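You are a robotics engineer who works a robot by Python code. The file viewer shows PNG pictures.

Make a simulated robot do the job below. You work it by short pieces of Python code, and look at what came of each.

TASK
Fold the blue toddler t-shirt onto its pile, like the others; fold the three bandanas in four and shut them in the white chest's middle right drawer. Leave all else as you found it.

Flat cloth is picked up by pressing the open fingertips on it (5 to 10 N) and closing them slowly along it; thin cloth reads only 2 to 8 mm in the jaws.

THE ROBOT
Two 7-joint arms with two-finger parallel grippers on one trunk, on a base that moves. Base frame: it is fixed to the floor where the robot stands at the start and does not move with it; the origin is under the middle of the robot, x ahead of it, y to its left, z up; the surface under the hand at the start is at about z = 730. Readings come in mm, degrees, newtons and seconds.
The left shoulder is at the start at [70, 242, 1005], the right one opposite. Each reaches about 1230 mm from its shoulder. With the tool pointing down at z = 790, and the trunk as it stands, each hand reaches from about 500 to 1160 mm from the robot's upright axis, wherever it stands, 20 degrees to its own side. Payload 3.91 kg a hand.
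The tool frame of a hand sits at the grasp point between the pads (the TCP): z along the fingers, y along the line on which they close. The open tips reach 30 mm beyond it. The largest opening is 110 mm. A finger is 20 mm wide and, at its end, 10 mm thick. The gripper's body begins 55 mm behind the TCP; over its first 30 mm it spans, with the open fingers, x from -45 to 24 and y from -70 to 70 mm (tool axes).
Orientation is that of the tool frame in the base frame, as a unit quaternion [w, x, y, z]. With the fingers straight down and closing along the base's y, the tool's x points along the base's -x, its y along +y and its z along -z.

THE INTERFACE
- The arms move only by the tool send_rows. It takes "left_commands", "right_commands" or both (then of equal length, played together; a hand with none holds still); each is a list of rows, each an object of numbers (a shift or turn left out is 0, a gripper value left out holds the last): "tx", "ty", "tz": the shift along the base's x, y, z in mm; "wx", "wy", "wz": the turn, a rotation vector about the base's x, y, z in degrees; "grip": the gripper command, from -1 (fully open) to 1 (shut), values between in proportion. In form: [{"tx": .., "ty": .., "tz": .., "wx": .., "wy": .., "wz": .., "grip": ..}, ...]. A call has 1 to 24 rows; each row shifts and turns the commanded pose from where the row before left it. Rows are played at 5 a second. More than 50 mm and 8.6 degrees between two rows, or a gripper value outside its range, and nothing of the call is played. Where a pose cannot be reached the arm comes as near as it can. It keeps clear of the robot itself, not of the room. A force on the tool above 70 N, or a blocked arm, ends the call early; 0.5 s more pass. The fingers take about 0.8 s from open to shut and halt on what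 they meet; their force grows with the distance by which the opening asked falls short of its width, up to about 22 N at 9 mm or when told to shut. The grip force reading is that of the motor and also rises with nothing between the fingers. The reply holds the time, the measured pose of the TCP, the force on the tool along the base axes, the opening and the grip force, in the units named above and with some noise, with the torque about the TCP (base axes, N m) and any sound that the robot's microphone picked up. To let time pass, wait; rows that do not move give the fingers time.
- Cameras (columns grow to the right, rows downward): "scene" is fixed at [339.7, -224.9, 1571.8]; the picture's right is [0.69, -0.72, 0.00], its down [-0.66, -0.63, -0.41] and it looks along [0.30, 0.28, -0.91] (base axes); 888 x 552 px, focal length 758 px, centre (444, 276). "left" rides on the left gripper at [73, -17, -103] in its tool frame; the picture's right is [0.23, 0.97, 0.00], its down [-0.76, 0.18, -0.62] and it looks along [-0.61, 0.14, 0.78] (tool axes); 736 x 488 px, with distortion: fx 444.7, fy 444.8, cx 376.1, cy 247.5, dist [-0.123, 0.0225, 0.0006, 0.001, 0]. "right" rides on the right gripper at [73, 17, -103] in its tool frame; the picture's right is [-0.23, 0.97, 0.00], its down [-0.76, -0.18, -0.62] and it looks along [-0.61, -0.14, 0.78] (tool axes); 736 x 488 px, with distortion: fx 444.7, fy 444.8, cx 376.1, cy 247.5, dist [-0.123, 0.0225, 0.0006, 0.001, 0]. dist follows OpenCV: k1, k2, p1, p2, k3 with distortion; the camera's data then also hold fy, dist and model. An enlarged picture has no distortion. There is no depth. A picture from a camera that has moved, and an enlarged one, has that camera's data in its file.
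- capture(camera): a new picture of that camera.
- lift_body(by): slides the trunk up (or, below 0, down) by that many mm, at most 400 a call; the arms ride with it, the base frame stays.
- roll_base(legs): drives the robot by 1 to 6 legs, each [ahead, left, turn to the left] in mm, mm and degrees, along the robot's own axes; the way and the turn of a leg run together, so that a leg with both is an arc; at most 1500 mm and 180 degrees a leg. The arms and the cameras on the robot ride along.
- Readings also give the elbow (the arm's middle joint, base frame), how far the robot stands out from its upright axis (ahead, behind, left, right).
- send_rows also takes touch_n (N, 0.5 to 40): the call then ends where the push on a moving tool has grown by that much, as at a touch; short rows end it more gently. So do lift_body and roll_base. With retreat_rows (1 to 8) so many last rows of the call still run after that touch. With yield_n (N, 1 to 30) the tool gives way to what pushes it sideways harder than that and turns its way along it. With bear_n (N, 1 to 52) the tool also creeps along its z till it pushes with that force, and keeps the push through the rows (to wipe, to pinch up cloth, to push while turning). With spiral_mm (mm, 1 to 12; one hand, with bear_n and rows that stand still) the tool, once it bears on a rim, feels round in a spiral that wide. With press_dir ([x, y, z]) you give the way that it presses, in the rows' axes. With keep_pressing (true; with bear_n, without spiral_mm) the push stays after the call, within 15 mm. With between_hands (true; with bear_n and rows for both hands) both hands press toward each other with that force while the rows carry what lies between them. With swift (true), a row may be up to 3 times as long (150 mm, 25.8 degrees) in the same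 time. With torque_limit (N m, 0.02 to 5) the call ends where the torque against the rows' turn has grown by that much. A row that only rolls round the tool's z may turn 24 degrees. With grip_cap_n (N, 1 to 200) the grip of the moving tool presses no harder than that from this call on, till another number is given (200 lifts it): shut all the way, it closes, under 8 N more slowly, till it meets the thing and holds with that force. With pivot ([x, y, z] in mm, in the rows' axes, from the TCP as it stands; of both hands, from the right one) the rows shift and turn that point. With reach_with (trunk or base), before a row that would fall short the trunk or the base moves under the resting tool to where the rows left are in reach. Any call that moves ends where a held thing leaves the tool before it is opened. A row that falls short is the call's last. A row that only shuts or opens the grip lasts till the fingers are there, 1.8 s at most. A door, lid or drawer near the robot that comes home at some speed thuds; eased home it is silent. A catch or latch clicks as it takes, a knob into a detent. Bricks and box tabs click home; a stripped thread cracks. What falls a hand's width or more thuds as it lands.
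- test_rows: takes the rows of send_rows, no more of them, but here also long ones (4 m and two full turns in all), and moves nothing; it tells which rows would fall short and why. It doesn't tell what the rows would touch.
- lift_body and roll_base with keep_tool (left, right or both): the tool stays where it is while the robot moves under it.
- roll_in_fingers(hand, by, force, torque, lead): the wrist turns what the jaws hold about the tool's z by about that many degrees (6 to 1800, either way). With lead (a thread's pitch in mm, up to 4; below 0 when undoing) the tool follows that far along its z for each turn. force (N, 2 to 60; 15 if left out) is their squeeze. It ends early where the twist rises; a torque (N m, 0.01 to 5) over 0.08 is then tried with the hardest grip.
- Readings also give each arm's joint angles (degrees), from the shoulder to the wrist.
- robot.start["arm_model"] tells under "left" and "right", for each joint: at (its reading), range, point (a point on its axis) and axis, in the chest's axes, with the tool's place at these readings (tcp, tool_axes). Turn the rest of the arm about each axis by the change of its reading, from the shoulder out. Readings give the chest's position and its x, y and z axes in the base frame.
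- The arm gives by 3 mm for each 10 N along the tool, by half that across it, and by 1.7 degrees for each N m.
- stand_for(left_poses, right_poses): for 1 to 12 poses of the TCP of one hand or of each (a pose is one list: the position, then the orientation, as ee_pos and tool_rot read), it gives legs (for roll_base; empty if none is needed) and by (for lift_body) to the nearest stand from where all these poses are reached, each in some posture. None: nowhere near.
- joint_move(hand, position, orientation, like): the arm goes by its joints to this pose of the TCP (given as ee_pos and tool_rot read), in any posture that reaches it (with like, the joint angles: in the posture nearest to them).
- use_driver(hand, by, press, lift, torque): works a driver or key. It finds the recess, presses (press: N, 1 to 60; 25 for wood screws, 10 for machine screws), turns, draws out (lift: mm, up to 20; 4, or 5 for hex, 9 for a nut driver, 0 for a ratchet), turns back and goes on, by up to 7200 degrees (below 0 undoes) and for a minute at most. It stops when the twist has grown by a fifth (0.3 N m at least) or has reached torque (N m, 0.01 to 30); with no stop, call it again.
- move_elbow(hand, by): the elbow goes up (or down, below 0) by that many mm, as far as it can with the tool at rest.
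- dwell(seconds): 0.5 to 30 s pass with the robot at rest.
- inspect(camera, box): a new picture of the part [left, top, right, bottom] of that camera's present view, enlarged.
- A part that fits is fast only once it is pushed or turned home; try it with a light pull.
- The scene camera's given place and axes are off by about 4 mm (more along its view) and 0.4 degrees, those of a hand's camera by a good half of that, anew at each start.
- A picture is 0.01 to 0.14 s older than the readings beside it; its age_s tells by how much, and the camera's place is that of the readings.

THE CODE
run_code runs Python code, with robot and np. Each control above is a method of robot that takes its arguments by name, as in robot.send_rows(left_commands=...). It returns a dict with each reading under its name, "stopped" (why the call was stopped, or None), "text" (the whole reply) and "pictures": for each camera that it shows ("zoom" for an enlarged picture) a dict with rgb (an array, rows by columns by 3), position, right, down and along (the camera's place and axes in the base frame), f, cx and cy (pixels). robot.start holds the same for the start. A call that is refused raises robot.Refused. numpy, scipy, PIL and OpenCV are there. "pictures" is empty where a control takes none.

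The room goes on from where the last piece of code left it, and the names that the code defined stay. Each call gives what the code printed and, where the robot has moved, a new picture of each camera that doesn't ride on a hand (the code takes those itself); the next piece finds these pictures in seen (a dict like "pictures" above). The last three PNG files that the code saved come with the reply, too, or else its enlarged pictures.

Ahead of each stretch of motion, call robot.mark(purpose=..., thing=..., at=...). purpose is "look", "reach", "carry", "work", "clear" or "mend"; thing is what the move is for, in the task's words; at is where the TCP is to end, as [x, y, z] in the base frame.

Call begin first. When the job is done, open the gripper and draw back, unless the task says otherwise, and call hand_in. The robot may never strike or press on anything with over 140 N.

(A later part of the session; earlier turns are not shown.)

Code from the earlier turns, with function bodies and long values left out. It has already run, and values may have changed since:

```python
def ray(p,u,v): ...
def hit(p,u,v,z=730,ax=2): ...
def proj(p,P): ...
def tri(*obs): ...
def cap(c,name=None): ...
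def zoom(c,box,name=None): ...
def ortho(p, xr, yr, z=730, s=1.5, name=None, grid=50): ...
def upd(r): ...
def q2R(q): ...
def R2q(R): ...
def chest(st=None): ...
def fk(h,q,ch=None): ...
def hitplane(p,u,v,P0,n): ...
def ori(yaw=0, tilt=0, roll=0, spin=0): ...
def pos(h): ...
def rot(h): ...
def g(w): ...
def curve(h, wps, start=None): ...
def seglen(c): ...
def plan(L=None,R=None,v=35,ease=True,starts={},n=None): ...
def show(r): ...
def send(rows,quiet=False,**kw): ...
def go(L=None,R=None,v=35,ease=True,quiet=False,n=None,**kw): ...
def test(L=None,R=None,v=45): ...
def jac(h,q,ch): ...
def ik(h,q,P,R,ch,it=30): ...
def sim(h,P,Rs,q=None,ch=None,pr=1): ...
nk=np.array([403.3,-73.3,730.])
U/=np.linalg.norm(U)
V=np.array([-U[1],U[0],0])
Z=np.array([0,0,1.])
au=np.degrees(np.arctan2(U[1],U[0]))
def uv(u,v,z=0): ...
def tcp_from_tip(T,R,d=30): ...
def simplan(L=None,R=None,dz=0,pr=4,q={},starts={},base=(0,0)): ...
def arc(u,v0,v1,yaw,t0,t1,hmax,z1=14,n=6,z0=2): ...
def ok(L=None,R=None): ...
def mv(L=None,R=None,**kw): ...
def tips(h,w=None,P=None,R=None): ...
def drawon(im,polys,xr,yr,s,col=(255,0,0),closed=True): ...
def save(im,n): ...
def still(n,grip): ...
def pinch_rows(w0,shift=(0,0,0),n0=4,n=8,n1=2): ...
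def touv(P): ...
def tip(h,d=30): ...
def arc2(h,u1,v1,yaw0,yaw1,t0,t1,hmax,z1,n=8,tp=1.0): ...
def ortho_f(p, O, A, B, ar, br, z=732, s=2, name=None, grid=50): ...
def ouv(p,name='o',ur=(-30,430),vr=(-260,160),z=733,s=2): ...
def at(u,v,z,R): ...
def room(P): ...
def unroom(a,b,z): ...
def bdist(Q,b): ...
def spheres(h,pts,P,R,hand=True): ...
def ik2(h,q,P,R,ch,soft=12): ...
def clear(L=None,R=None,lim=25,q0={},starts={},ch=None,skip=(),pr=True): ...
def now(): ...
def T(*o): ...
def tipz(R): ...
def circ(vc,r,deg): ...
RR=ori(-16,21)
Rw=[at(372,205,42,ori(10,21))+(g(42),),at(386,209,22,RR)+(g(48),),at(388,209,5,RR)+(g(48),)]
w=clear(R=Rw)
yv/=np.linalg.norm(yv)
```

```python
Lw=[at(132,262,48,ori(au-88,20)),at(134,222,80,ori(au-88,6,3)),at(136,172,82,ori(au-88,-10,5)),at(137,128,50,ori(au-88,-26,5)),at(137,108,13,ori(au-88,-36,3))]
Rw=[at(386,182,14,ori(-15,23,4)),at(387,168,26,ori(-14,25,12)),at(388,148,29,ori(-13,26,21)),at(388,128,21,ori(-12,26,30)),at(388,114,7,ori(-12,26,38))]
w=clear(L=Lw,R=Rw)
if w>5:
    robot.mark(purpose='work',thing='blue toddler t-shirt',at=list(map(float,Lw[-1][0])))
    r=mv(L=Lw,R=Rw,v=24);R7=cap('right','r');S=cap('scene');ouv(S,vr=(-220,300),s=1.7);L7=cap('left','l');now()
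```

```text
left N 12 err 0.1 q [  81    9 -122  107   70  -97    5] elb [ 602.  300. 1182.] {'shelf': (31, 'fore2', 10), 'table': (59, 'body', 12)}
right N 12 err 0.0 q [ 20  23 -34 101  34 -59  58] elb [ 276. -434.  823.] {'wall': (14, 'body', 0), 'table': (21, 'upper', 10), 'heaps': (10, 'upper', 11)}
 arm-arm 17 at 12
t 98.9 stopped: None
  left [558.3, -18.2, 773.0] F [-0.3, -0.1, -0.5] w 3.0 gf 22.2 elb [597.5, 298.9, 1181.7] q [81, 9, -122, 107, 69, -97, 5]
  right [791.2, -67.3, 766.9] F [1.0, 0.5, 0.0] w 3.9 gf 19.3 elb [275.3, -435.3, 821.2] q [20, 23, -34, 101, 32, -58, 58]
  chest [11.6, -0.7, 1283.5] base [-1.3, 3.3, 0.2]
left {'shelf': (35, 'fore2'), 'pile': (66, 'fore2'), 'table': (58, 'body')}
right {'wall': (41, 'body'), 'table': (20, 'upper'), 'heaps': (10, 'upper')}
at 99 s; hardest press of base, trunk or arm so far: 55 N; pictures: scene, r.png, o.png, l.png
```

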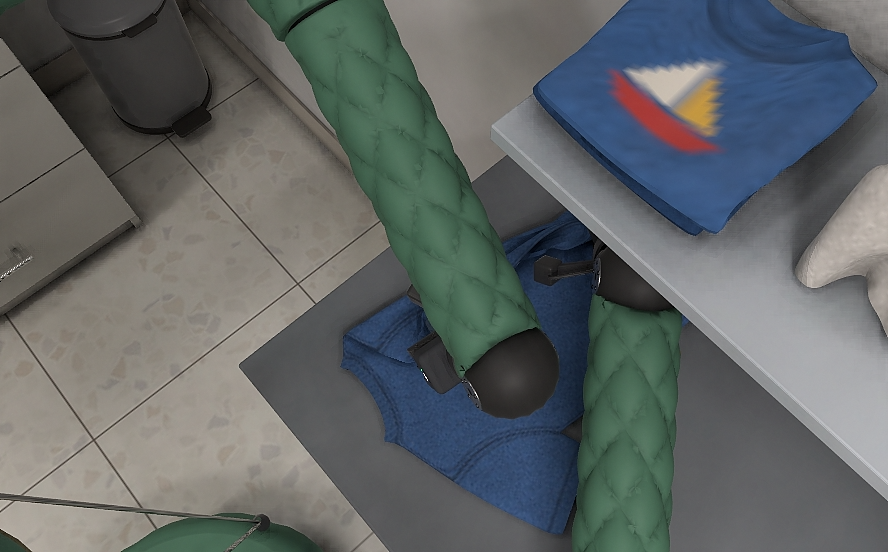

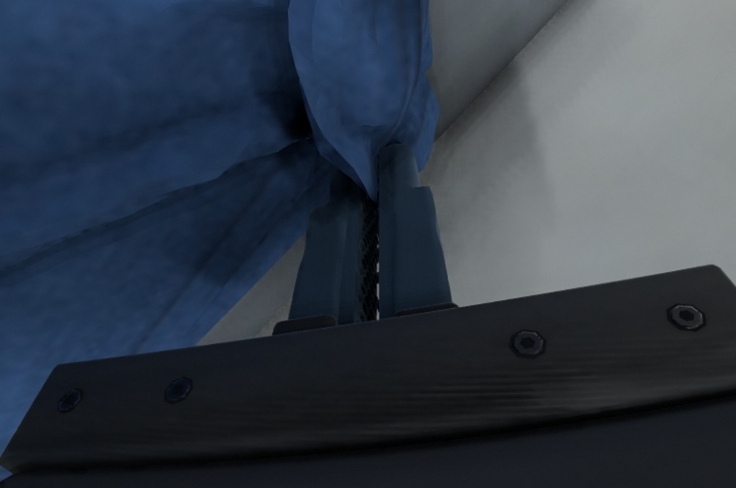

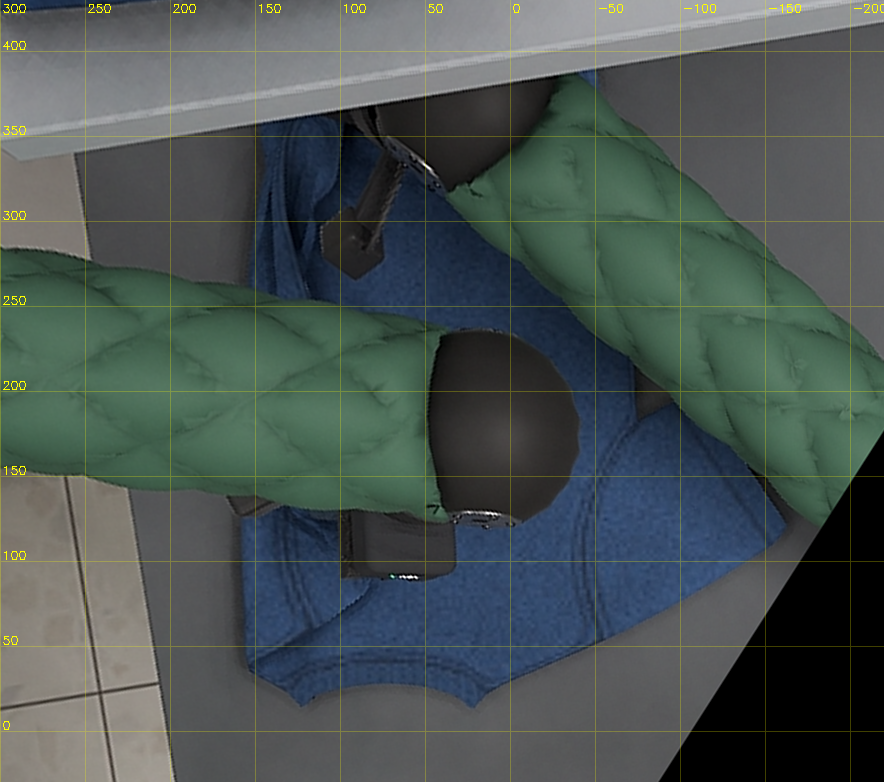

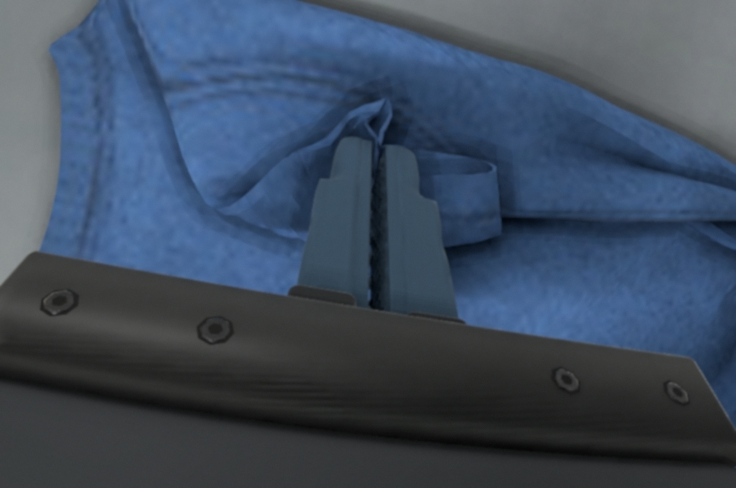

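```python
RL=rot('left');RR=rot('right')
Lw=[(pos('left')+Z*1,RL,g(20)),(pos('left')+Z*22-V*8,RL,g(30)),at(150,125,75,ori(au-88,-10,5))+(g(30),),at(190,165,85,ori(au-88,12,5))+(g(30),)]
Rw=[(pos('right')+Z*2,RR,g(14)),(pos('right')-RR[:,2]*22-V*6,RR,g(22)),at(370,70,50,ori(5,22,20))+(g(30),),at(350,20,70,ori(25,18,0))+(g(30),)]
w=clear(L=Lw,R=Rw)
if w>0:
    robot.mark(purpose='clear',thing='blue toddler t-shirt',at=list(map(float,Lw[-1][0])))
    r=go(L=Lw[:1],R=Rw[:1],n=3,quiet=True);r=mv(L=Lw[1:],R=Rw[1:],v=28);R7=cap('right','r');S=cap('scene');ouv(S,vr=(-220,300),s=1.7);L7=cap('left','l');now()
```

```text
left N 12 err 0.0 q [  81   38 -109  116   72  -59  -20] elb [ 511.  552. 1204.] {'shelf': (16, 'fore2', 3), 'pile': (47, 'fore2', 3), 'table': (58, 'body', 0)}
right N 12 err 0.0 q [ 36  37 -50 109  43 -86  27] elb [ 359. -540.  934.] {'shelf': (21, 'fore2', 12), 'pile': (48, 'fore2', 12), 'wall': (41, 'body', 0), 'table': (20, 'fore1', 0), 'heaps': (-14, 'upper', 4)}
 arm-arm 16 at 1
at 99 s; hardest press of base, trunk or arm so far: 55 N; pictures: none, as the robot has not moved
```

```python
robot.mark(purpose='clear',thing='blue toddler t-shirt',at=list(map(float,Rw[-1][0])))
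r=go(L=Lw[:1],R=Rw[:1],n=3,quiet=True)
show(upd(robot.move_elbow(hand='right',by=70)))
Rw=[(pos('right')-RR[:,2]*22-V*6,RR,g(22)),at(370,70,45,ori(5,22,20))+(g(30),),at(345,20,60,ori(20,22,0))+(g(30),)]
Lw=[(pos('left')+Z*22,RL,g(30)),at(145,135,70,ori(au-88,-10,8))+(g(30),),at(180,170,85,ori(au-88,12,8))+(g(30),)]
w=clear(L=Lw,R=Rw)
if w>0:
    r=mv(L=Lw,R=Rw,v=28);R7=cap('right','r');S=cap('scene');ouv(S,vr=(-220,300),s=1.7);L7=cap('left','l');now()
```

```text
t 101.2 stopped: None
  left [556.7, -16.8, 774.3] F [0.2, -0.5, -0.4] w 19.6 gf 0.0 elb [600.0, 302.6, 1187.1] q [82, 9, -123, 107, 70, -97, 5]
  right [790.7, -67.5, 769.2] F [-1.3, 0.7, 0.2] w 14.2 gf 0.0 elb [324.2, -503.8, 887.2] q [30, 32, -50, 101, 35, -51, 72]
  chest [11.7, -0.8, 1282.9] base [-1.3, 3.3, 0.2]
left N 11 err 0.1 q [  83   39 -111  119   67  -57  -17] elb [ 507.  560. 1215.] {'shelf': (19, 'fore2', 2), 'pile': (51, 'fore2', 2), 'table': (59, 'body', 0)}
right N 11 err 0.0 q [ 45  43 -65 111  43 -76  41] elb [ 384. -581.  996.] {'shelf': (35, 'fore2', 11), 'wall': (41, 'body', 0), 'table': (28, 'body', 0), 'heaps': (5, 'upper', 0)}
 arm-arm 30 at 0
t 104.7 stopped: None
  left [616.2, 56.4, 846.8] F [1.1, -0.5, -0.2] w 29.8 gf 0.0 elb [502.7, 559.1, 1214.0] q [83, 39, -112, 119, 66, -56, -16]
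  right [733.7, -138.8, 823.8] F [0.3, -0.3, -0.6] w 30.1 gf 0.1 elb [383.4, -581.2, 994.9] q [45, 42, -65, 111, 43, -76, 41]
  chest [11.9, 1.3, 1283.1] base [-1.3, 3.3, 0.2]
left {}
right {'shelf': (32, 'fore2'), 'pile': (59, 'fore2'), 'stuff': (61, 'fore2')}
at 105 s; hardest press of base, trunk or arm so far: 55 N; pictures: scene, r.png, o.png, l.png
```

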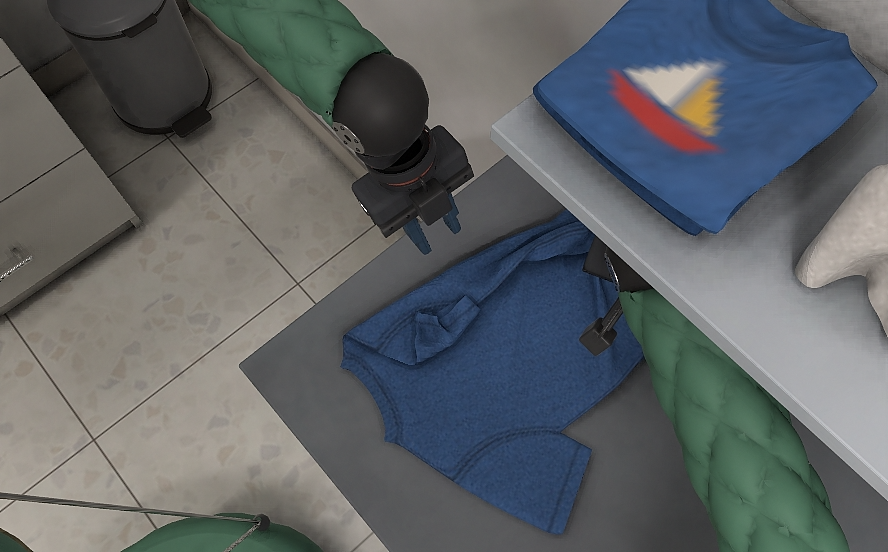

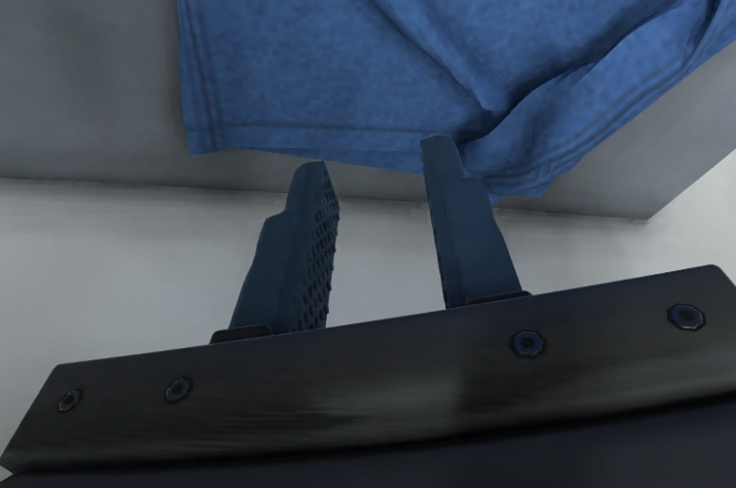

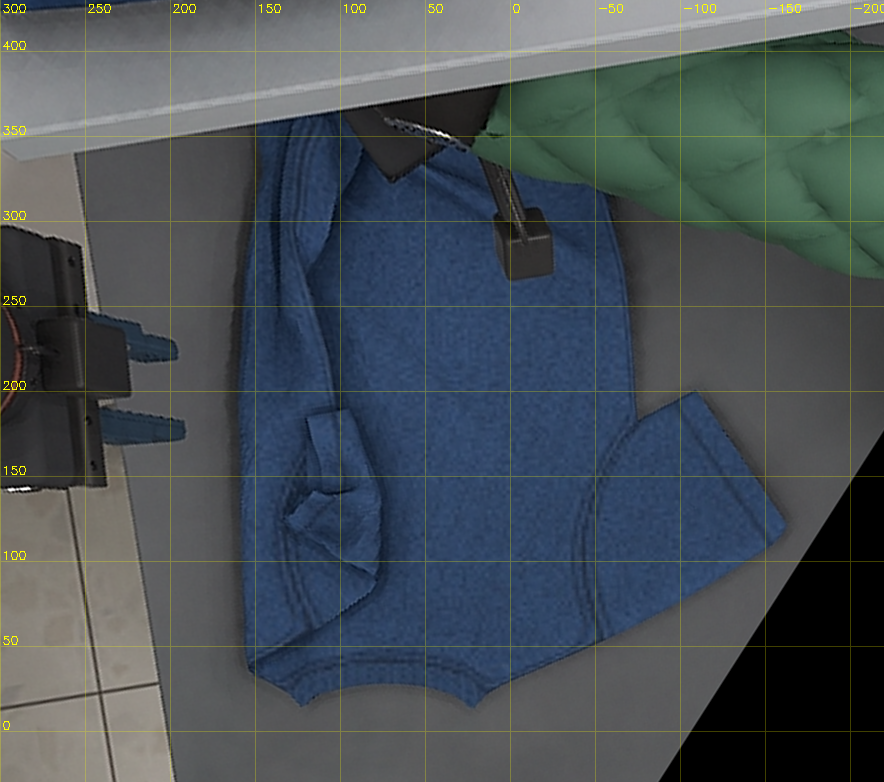

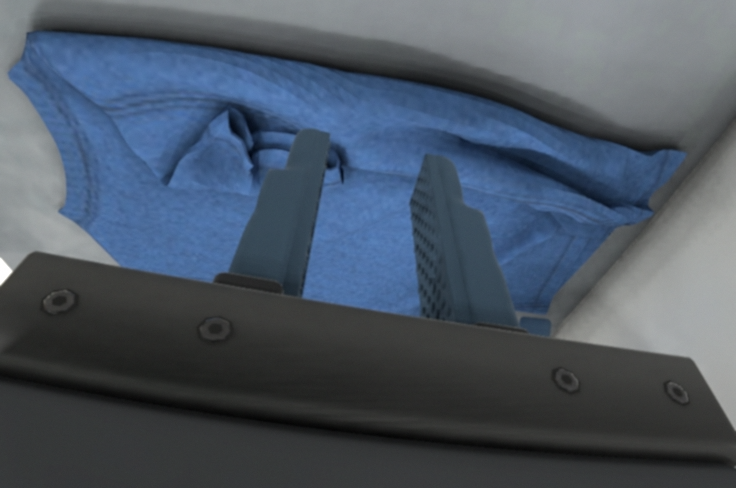

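```python
print(touv(hit(R7,190,154,z=733)),touv(hit(R7,178,0,z=733)),touv(hit(R7,545,195,z=738)))
RR=ori(-10,20);RL=ori(-55,18)
Rw=[at(375,-25,40,ori(0,20))+(g(34),),at(391,-42,18,RR)+(g(34),)]
Lw=[at(290,150,55,ori(-70,16,3))+(g(16),),at(352,126,24,RL)+(g(16),)]
w=clear(L=Lw,R=Rw)
if w>5:
    robot.mark(purpose='reach',thing='blue toddler t-shirt',at=list(map(float,Rw[-1][0])))
    r=mv(L=Lw,R=Rw,v=32);R8=cap('right','r');L8=cap('left','l');now()
```

```text
[422.9 -43.2   3. ] [339.  -52.1   3. ] [395.9 161.2   8. ]
left N 9 err 0.0 q [  74   27 -103   94   67  -55   20] elb [ 550.  458. 1138.] {'wall': (24, 'body', 9)}
right N 9 err 0.2 q [ 41  42 -61 104  37 -82  64] elb [ 368. -574.  975.] {'shelf': (33, 'fore2', 0), 'wall': (45, 'body', 9)}
 arm-arm 64 at 9
t 108.2 stopped: None
  left [767.9, -23.4, 787.5] F [0.9, -0.3, 0.3] w 15.8 gf 0.1 elb [543.9, 462.0, 1141.5] q [74, 27, -103, 95, 66, -55, 20]
  right [764.0, -207.0, 777.3] F [-0.5, -0.2, 0.4] w 33.5 gf 0.0 elb [367.0, -573.6, 976.1] q [41, 42, -61, 104, 37, -82, 64]
  chest [13.2, -0.9, 1283.1] base [-1.3, 3.3, 0.2]
left {'wall': (26, 'body')}
right {'shelf': (69, 'fore2'), 'wall': (44, 'body')}
at 108 s; hardest press of base, trunk or arm so far: 55 N; pictures: scene, r.png, l.png
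```

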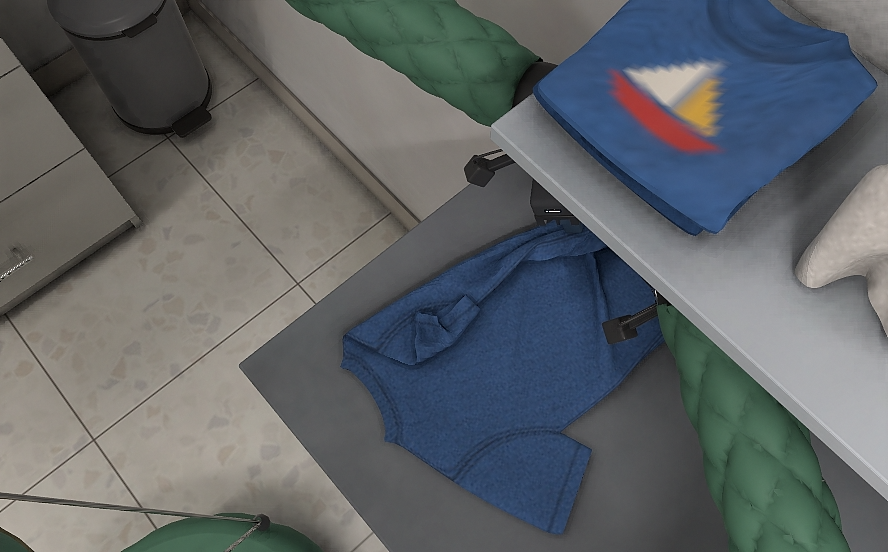

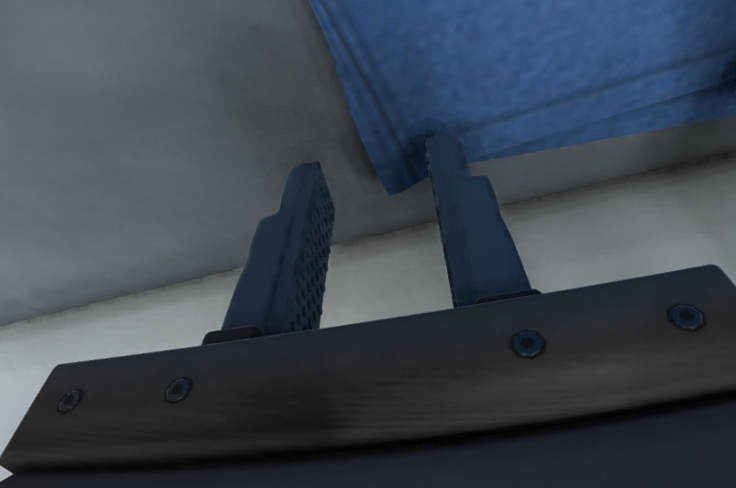

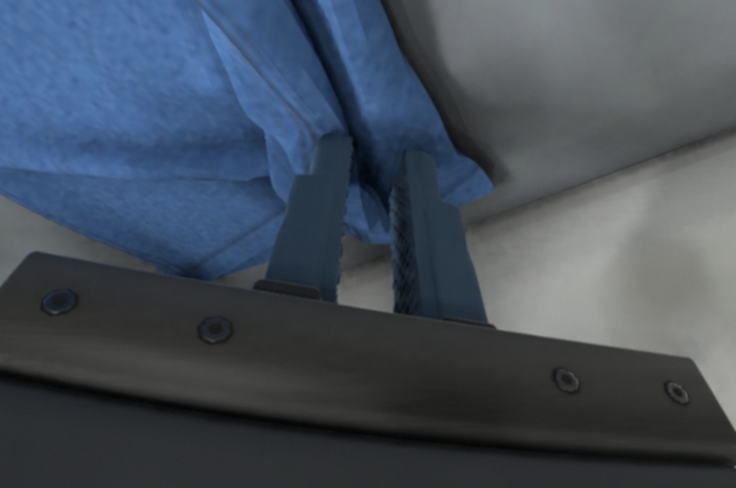

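```python
print(T((R7,190,154),(R8,390,194)),T((R7,214,130),(R8,405,147)))
print(touv(hit(R8,308,0,z=734)),touv(hit(R8,470,163,z=734)),touv(hit(R8,736,112,z=734)))
```

```text
(array([387.9, -39.2,  32. ]), [1.6, 1.6]) (array([290.4, -31.2, 108.6]), [1.4, 1.4])
[335.2 -50.2   4. ] [410.4  -6.4   4. ] [402.3  98.2   4. ]
at 108 s; hardest press of base, trunk or arm so far: 55 N; pictures: none, as the robot has not moved
```

```python
for z in (733,740,745): print(touv(hit(R7,190,154,z=z)),touv(hit(R8,390,194,z=z)))
RR=ori(-8,20)
Rw=[at(403,-36,4,RR)+(g(34),)];Lw=[at(356,124,8,RL)+(g(16),)]
w=clear(L=Lw,R=Rw)
robot.mark(purpose='reach',thing='blue toddler t-shirt',at=list(map(float,Rw[-1][0])))
r=go(L=Lw,R=Rw,n=3,quiet=True);R8=cap('right','r0')
def ydir(h): y=rot(h)[:,1].copy();y[2]=0;return y/np.linalg.norm(y)
rows=pinch_rows(34,ydir('right')*14,n0=3,n=7,n1=3)
r=send(dict(right_commands=rows,left_commands=still(len(rows),g(16))),bear_n=5,press_dir=[0,0,-1])
print(touv(tip('right')),touv(tip('left')));R9=cap('right','r');L9=cap('left','l')
```

```text
[422.9 -43.2   3. ] [423.2 -39.6   3. ]
[414.7 -42.6  10. ] [414.5 -39.1  10. ]
[408.8 -42.1  15. ] [408.2 -38.8  15. ]
left N 1 err 0.0 q [  73   26 -103   93   67  -54   19] elb [ 550.  451. 1129.] {'wall': (21, 'body', 1)}
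right N 1 err 0.0 q [ 42  41 -62 102  37 -80  62] elb [ 375. -568.  973.] {'wall': (33, 'body', 1)}
 arm-arm 61 at 1
t 112.2 stopped: None
  left [775.6, -31.4, 766.3] F [-0.9, 1.2, 6.1] w 15.9 gf 0.7 elb [542.1, 448.4, 1126.8] q [73, 26, -103, 92, 66, -54, 19]
  right [776.8, -188.2, 763.4] F [-0.4, -0.9, 3.7] w 2.5 gf 22.4 elb [376.2, -556.3, 968.0] q [42, 39, -62, 101, 36, -80, 62]
  chest [11.3, 0.2, 1283.1] base [-1.3, 3.3, 0.2]
[400.3 -22.5   5.2] [358.9 122.4   7.8]
at 112 s; hardest press of base, trunk or arm so far: 55 N; pictures: scene, r0.png, r.png, l.png
```

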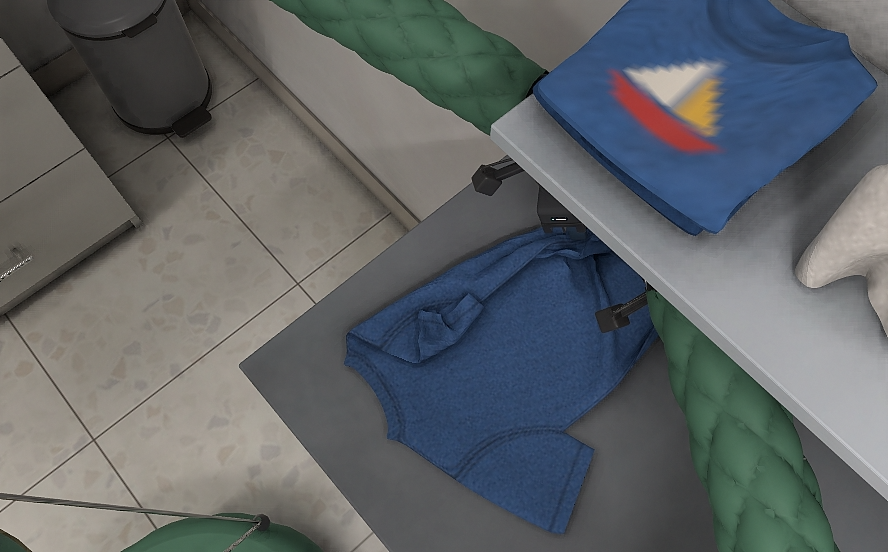

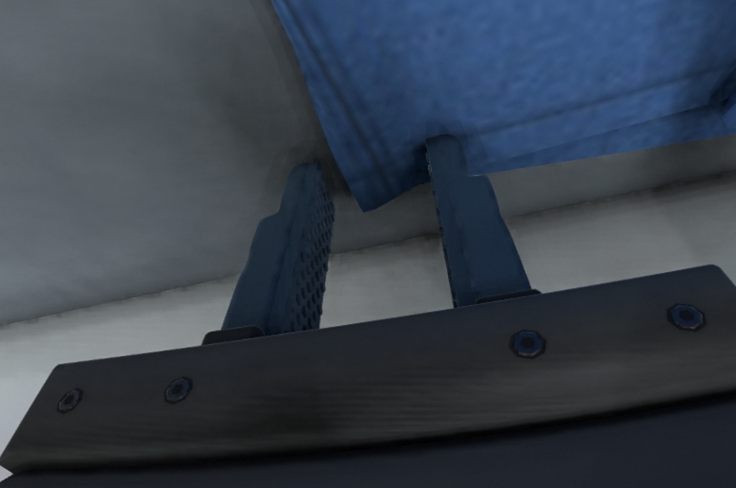

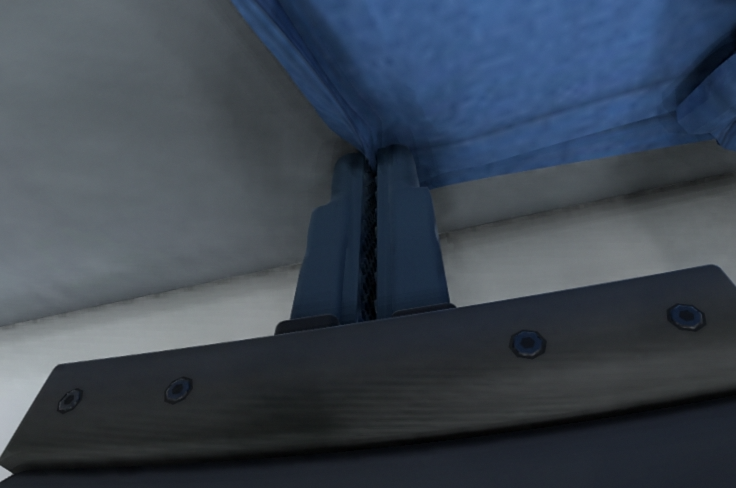

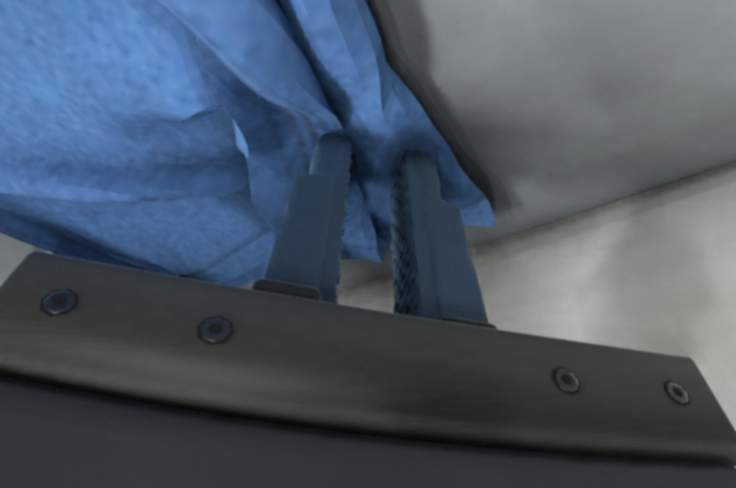

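```python
S=cap('scene')
for p_ in [(563,533),(593,449),(565,430)]: print(touv(hit(S,*p_,z=733)))
RL=ori(au,12)
Lw=[at(345,124,40,ori(-55,18))+(g(20),),at(230,60,75,ori(-45,18))+(g(30),),at(140,-90,60,ori(-25,14))+(g(38),),at(128,-152,20,RL)+(g(40),)]
w=clear(L=Lw)
if w>5:
    robot.mark(purpose='reach',thing='blue toddler t-shirt',at=list(map(float,Lw[-1][0])))
    r=mv(L=Lw,v=36);L8=cap('left','l');now()
    xr,yr=(400,600),(-350,-150);save(drawon(ortho(L8,xr,yr,z=733,s=3),tips('left'),xr,yr,3),'o')
```

```text
[ 122.4 -162.8    3. ]
[ 202.4 -109.7    3. ]
[188.9 -76.1   3. ]
left N 14 err 0.0 q [  61    4 -101  106   47  -87   93] elb [ 545.  247. 1019.] {'shelf': (17, 'fore2', 6), 'pile': (47, 'fore2', 5), 'wall': (18, 'body', 0)}
 arm-arm 43 at 1
t 115.3 stopped: None
  left [486.2, -251.8, 781.3] F [-0.7, -0.1, -0.7] w 40.0 gf 0.0 elb [540.9, 247.4, 1020.8] q [61, 4, -100, 106, 47, -88, 92]
  right [777.3, -187.8, 763.5] F [-0.7, -0.8, 6.2] w 2.5 gf 22.0 elb [379.3, -557.6, 968.3] q [42, 39, -62, 101, 36, -80, 62]
  chest [10.3, -2.2, 1284.6] base [-1.3, 3.3, 0.2]
left {}
right {'wall': (34, 'body')}
at 115 s; hardest press of base, trunk or arm so far: 55 N; pictures: scene, l.png, o.png
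```

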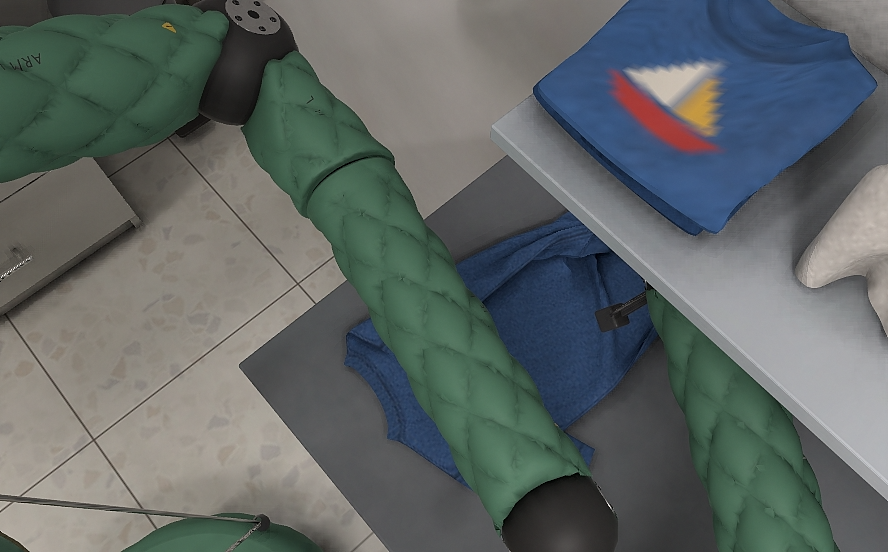

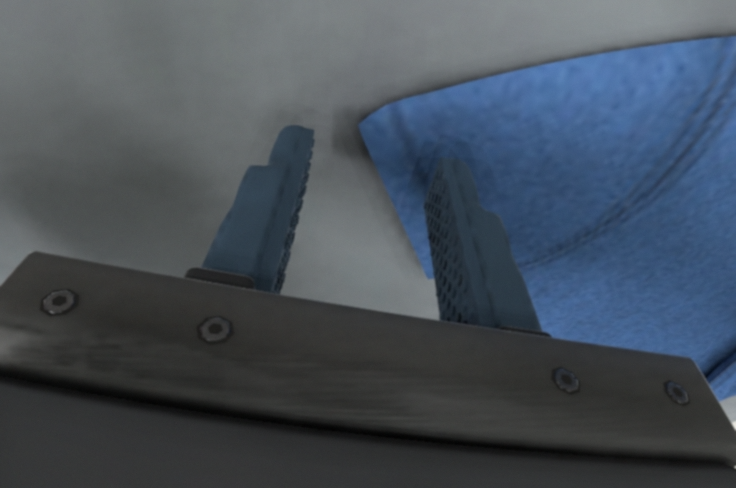

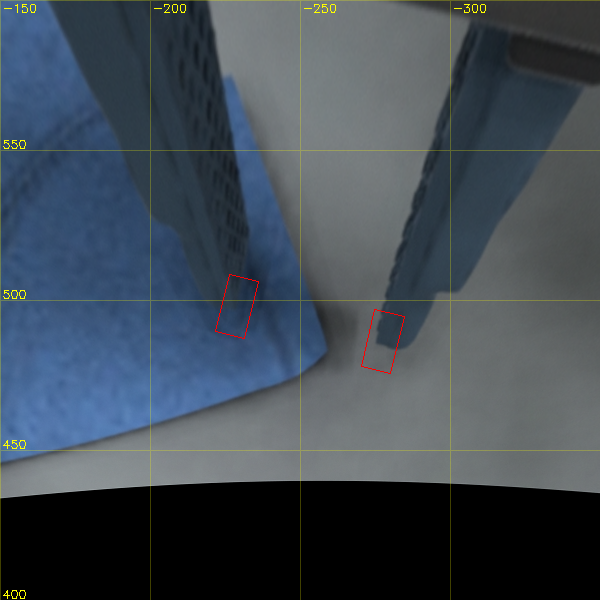

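```python
Lw=[at(130,-148,4,RL)+(g(38),)]
robot.mark(purpose='reach',thing='blue toddler t-shirt',at=list(map(float,Lw[-1][0])))
r=go(L=Lw,n=3,quiet=True)
r=send(dict(left_commands=pinch_rows(38,ydir('left')*16,n0=2,n=7,n1=3)),bear_n=5,press_dir=[0,0,-1])
print(touv(tip('right')),touv(tip('left')));L9=cap('left','l')
```

```text
t 119.0 stopped: None
  left [491.1, -230.9, 763.0] F [0.0, -0.9, 6.7] w 2.6 gf 19.9 elb [533.6, 270.2, 1012.9] q [60, 6, -101, 107, 45, -86, 91]
  right [777.3, -187.8, 763.5] F [-0.1, -1.1, 7.2] w 2.5 gf 22.0 elb [379.3, -557.6, 968.3] q [42, 39, -62, 101, 36, -80, 62]
  chest [11.9, -3.0, 1284.9] base [-1.3, 3.3, 0.2]
[400.7 -21.9   5.3] [ 128.8 -132.5    3.7]
at 119 s; hardest press of base, trunk or arm so far: 55 N; pictures: scene, l.png
```

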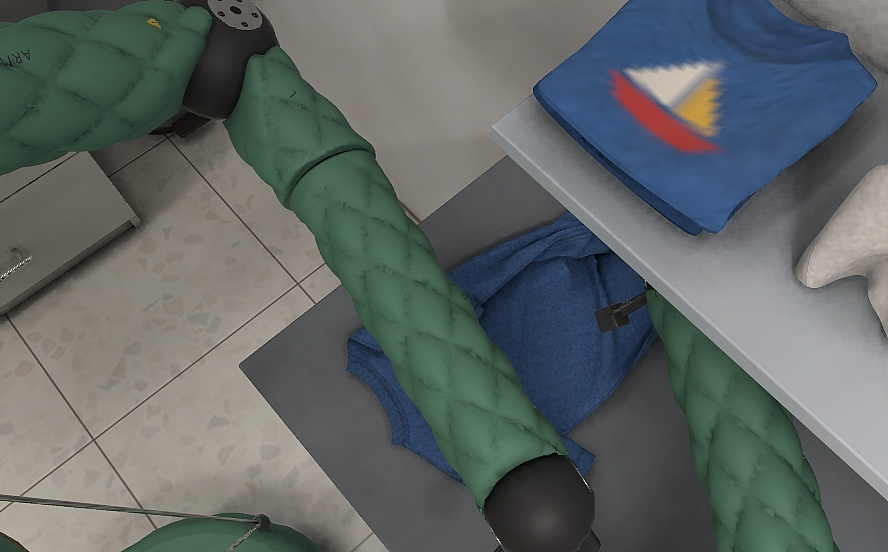

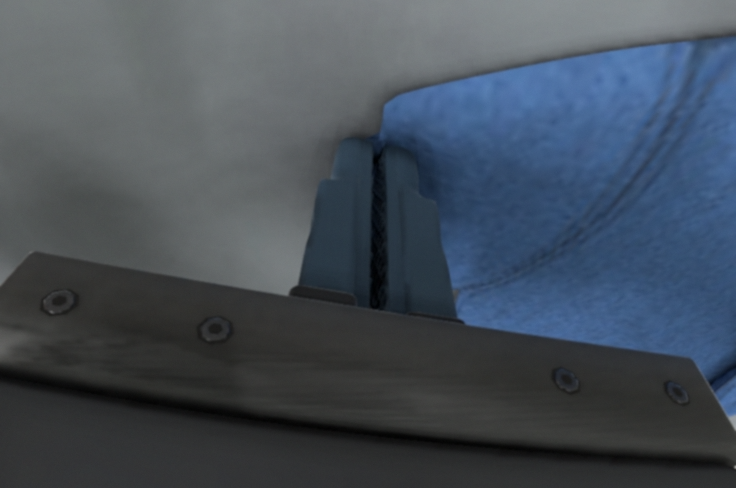

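```python
Lw=[at(129,-122,36,ori(au,13,-3)),at(129,-85,78,ori(au,15,-10)),at(129,-25,92,ori(au,16,-18)),at(129,40,66,ori(au,16,-27)),at(129,78,16,ori(au,16,-35))]
Rw=[at(401,-20,10,ori(-9,21,-3)),at(401,-12,20,ori(-10,22,-10)),at(401,2,24,ori(-11,23,-18)),at(401,17,19,ori(-12,24,-27)),at(401,27,7,ori(-12,24,-35))]
w=clear(L=Lw,R=Rw)
if w>5:
    robot.mark(purpose='work',thing='blue toddler t-shirt',at=list(map(float,Lw[-1][0])))
    r=mv(L=Lw,R=Rw,v=24);R7=cap('right','r');S=cap('scene');ouv(S,vr=(-220,300),s=1.7);L7=cap('left','l');now()
```

```text
left N 10 err 0.1 q [ 54  43 -93 121  49 -43  75] elb [ 411.  584. 1036.] {'table': (48, 'body', 10)}
right N 10 err 0.0 q [  63   26  -93   90   35 -104   73] elb [ 522. -444. 1055.] {'shelf': (-26, 'upper', 10), 'stuff': (4, 'upper', 10), 'wall': (24, 'body', 10), 'table': (34, 'body', 10)}
 arm-arm 59 at 2
at 119 s; hardest press of base, trunk or arm so far: 55 N; pictures: none, as the robot has not moved
```

```python
Rw=[at(401,-20,10,ori(-9,22,-1)),at(401,-12,20,ori(-10,25,-4)),at(401,2,24,ori(-11,28,-8)),at(401,17,19,ori(-12,31,-11)),at(401,28,7,ori(-12,33,-14))]
w=clear(L=Lw,R=Rw)
if w>5:
    robot.mark(purpose='work',thing='blue toddler t-shirt',at=list(map(float,Lw[-1][0])))
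    r=mv(L=Lw,R=Rw,v=24);R7=cap('right','r');S=cap('scene');ouv(S,vr=(-220,300),s=1.7);L7=cap('left','l');now()
```

```text
left N 10 err 0.1 q [ 54  43 -93 121  49 -43  75] elb [ 411.  584. 1036.] {'table': (48, 'body', 10)}
right N 10 err 0.1 q [ 45  32 -70 100  17 -92  69] elb [ 422. -497.  956.] {'wall': (34, 'body', 0), 'table': (54, 'body', 10)}
 arm-arm 58 at 2
t 122.9 stopped: None
  left [543.8, -9.2, 777.7] F [-0.4, 0.0, 0.5] w 2.5 gf 19.5 elb [407.8, 584.6, 1032.9] q [53, 43, -92, 120, 48, -43, 75]
  right [784.0, -130.9, 768.9] F [0.0, -0.3, 0.5] w 2.5 gf 22.1 elb [416.9, -493.7, 952.7] q [45, 32, -70, 100, 16, -92, 69]
  chest [10.6, 1.5, 1284.8] base [-1.3, 3.3, 0.2]
left {'table': (47, 'body')}
right {'wall': (43, 'body'), 'table': (54, 'body')}
at 123 s; hardest press of base, trunk or arm so far: 55 N; pictures: scene, r.png, o.png, l.png
```

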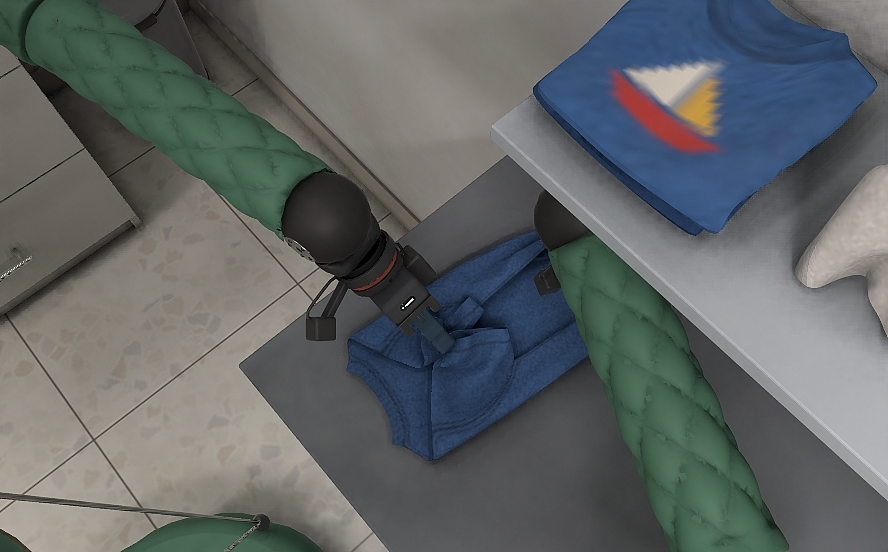

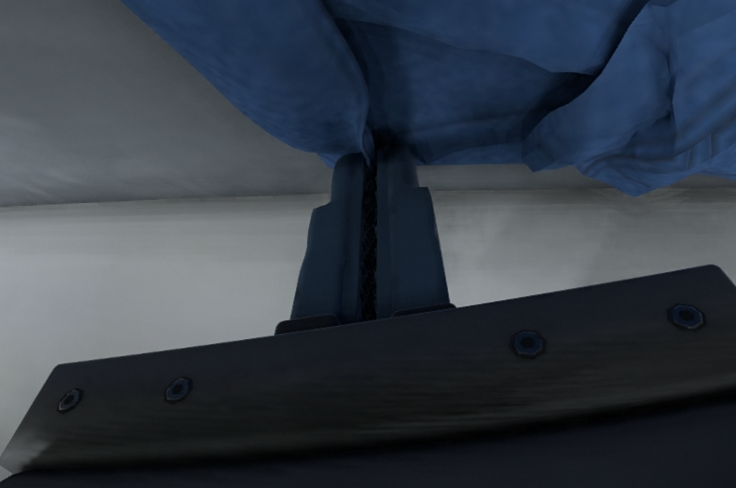

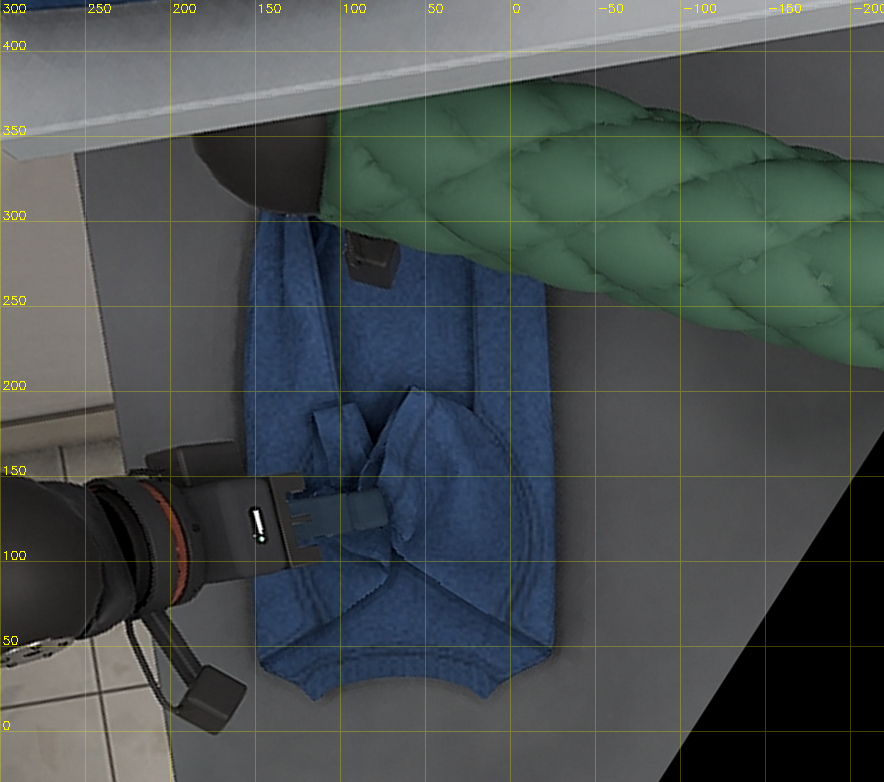

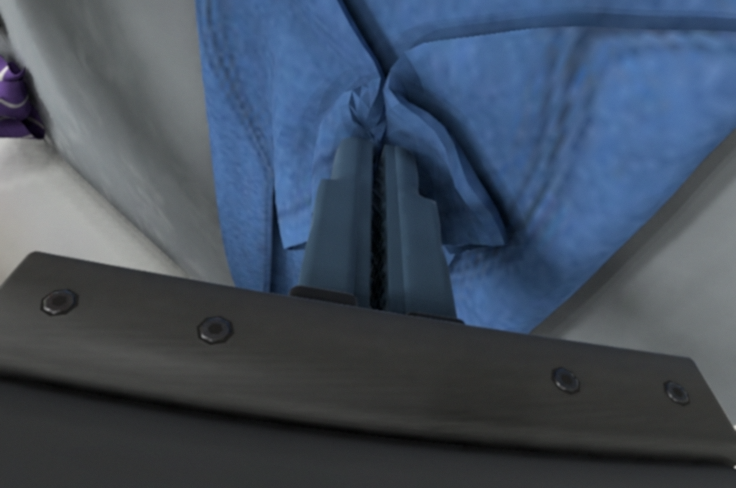

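```python
RL=ori(au,16,-42);RR=ori(-12,33,-18)
Lw=[at(129,101,13,RL)];Rw=[at(401,41,6,RR)]
L2_=[at(129,103,14,RL)+(g(13),),at(129,122,22,RL)+(g(20),),at(120,150,60,ori(au,18,-20))+(g(30),),at(60,150,70,ori(au,25,0))+(g(36),)]
R2_=[at(401,43,7,RR)+(g(13),),at(399,58,14,RR)+(g(20),),at(370,50,45,ori(-10,30,-5))+(g(30),),at(280,-20,65,ori(0,25,5))+(g(36),)]
w=clear(L=Lw+L2_,R=Rw+R2_)
if w>5:
    robot.mark(purpose='work',thing='blue toddler t-shirt',at=list(map(float,Lw[-1][0])))
    r=mv(L=Lw,R=Rw,n=4,quiet=True)
    robot.mark(purpose='clear',thing='blue toddler t-shirt',at=list(map(float,L2_[-1][0])))
    r=go(L=L2_[:1],R=R2_[:1],n=3,quiet=True);r=mv(L=L2_[1:],R=R2_[1:],v=28)
    R7=cap('right','r');S=cap('scene');ouv(S,vr=(-220,300),s=1.7);L7=cap('left','l');now()
```

```text
left N 11 err 0.1 q [  60   41 -100  136   27  -84   86] elb [ 438.  577. 1061.] {'table': (35, 'body', 2)}
right N 11 err 0.0 q [ 36  47 -61 121  33 -80  66] elb [ 323. -610.  980.] {'shelf': (35, 'fore2', 11), 'wall': (39, 'body', 2), 'table': (49, 'body', 2)}
 arm-arm 98 at 0
t 129.4 stopped: None
  left [483.1, 59.0, 831.5] F [0.0, -0.2, 0.0] w 35.6 gf 0.1 elb [436.6, 575.4, 1064.9] q [60, 41, -100, 136, 28, -84, 86]
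  right [657.6, -160.1, 826.7] F [-0.2, 0.4, 1.3] w 35.9 gf 0.1 elb [322.8, -609.5, 980.0] q [37, 47, -62, 121, 33, -80, 66]
  chest [9.6, 0.4, 1283.0] base [-1.3, 3.3, 0.2]
left {}
right {'shelf': (35, 'fore2'), 'pile': (66, 'fore2')}
at 129 s; hardest press of base, trunk or arm so far: 55 N; pictures: scene, r.png, o.png, l.png
```

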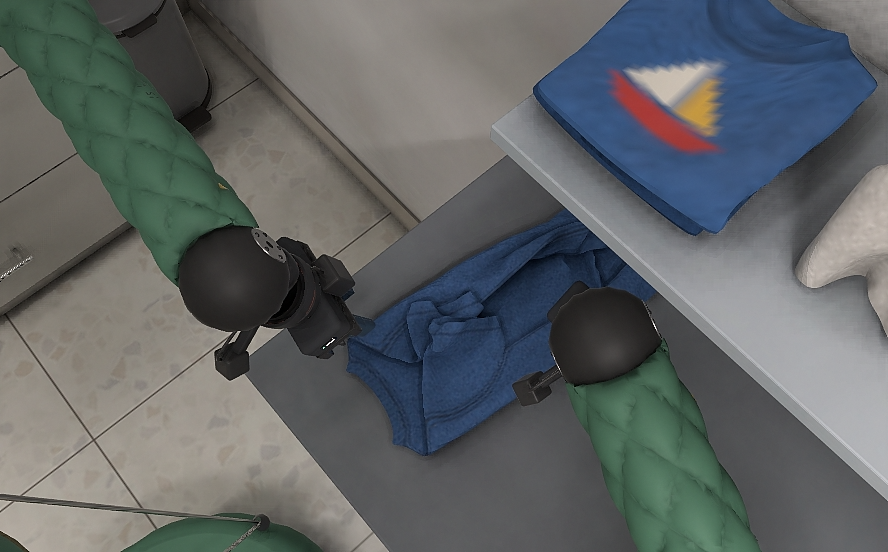

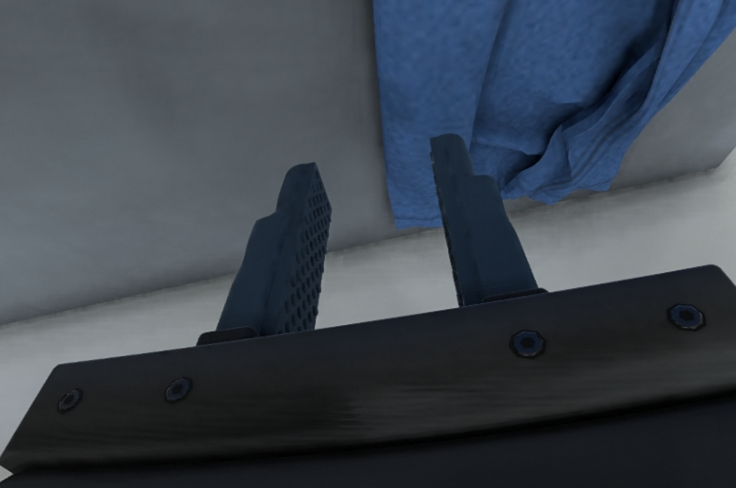

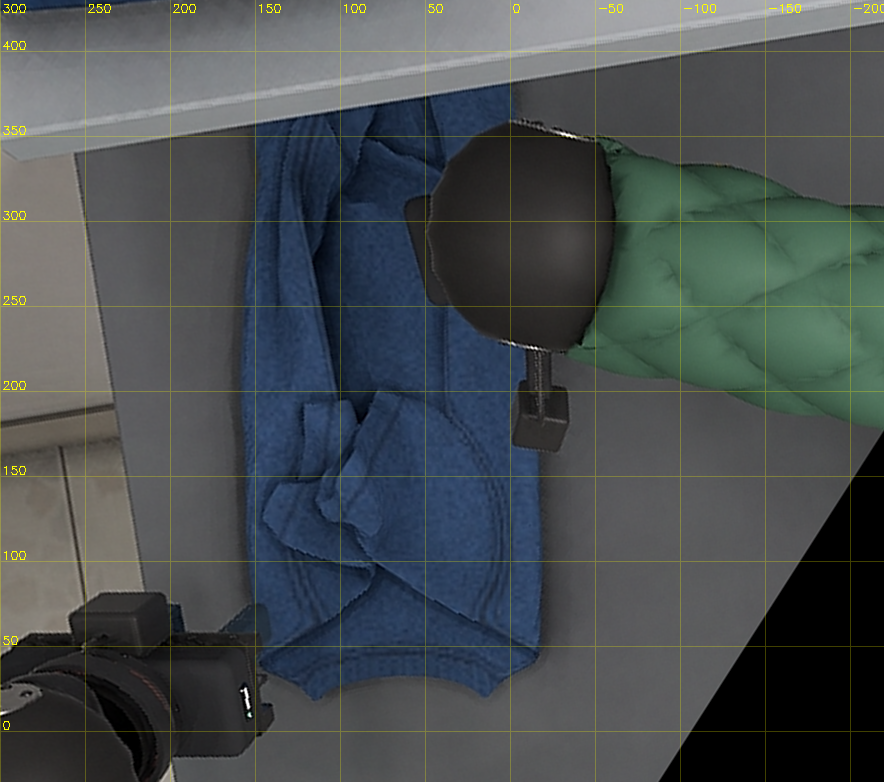

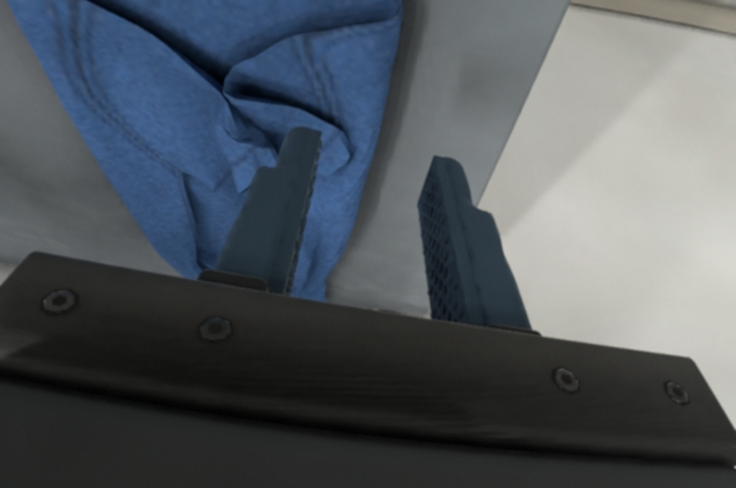

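```python
RL=ori(au-90,6);RR=ori(au+90,6)
Lw=[at(45,150,55,ori(au-50,15))+(g(38),),at(36,134,20,RL)+(g(38),)]
Rw=[at(150,-25,65,ori(au+50,15))+(g(38),),at(38,-3,20,RR)+(g(38),)]
w=clear(L=Lw,R=Rw)
if w>5:
    robot.mark(purpose='reach',thing='blue toddler t-shirt',at=list(map(float,Lw[-1][0])))
    r=mv(L=Lw,R=Rw,v=40);R8=cap('right');L8=cap('left')
    xr,yr=(400,530),(-20,110);a=drawon(ortho(L8,xr,yr,z=735,s=3.4),tips('left'),xr,yr,3.4)
    xr,yr=(375,505),(-140,-10);b=drawon(ortho(R8,xr,yr,z=735,s=3.4),tips('right'),xr,yr,3.4)
    save(np.hstack([a,b]),'o')
```

```text
left N 17 err 0.0 q [  79   34 -120  127   60  -62   -3] elb [ 523.  524. 1180.] {}
right N 17 err 0.2 q [ 43  46 -84 132  47 -85   8] elb [ 352. -602.  994.] {'shelf': (35, 'fore2', 1)}
 arm-arm 61 at 17
t 132.8 stopped: None
  left [471.4, 53.3, 784.3] F [0.2, -0.2, -0.3] w 37.6 gf 0.2 elb [521.7, 525.1, 1182.4] q [80, 35, -120, 127, 60, -62, -4]
  right [439.2, -88.7, 782.0] F [-0.6, -0.1, -0.2] w 37.1 gf 0.1 elb [345.1, -605.8, 990.0] q [43, 46, -83, 132, 46, -85, 8]
  chest [9.2, 0.2, 1284.6] base [-1.3, 3.3, 0.2]
at 133 s; hardest press of base, trunk or arm so far: 55 N; pictures: scene, o.png
```

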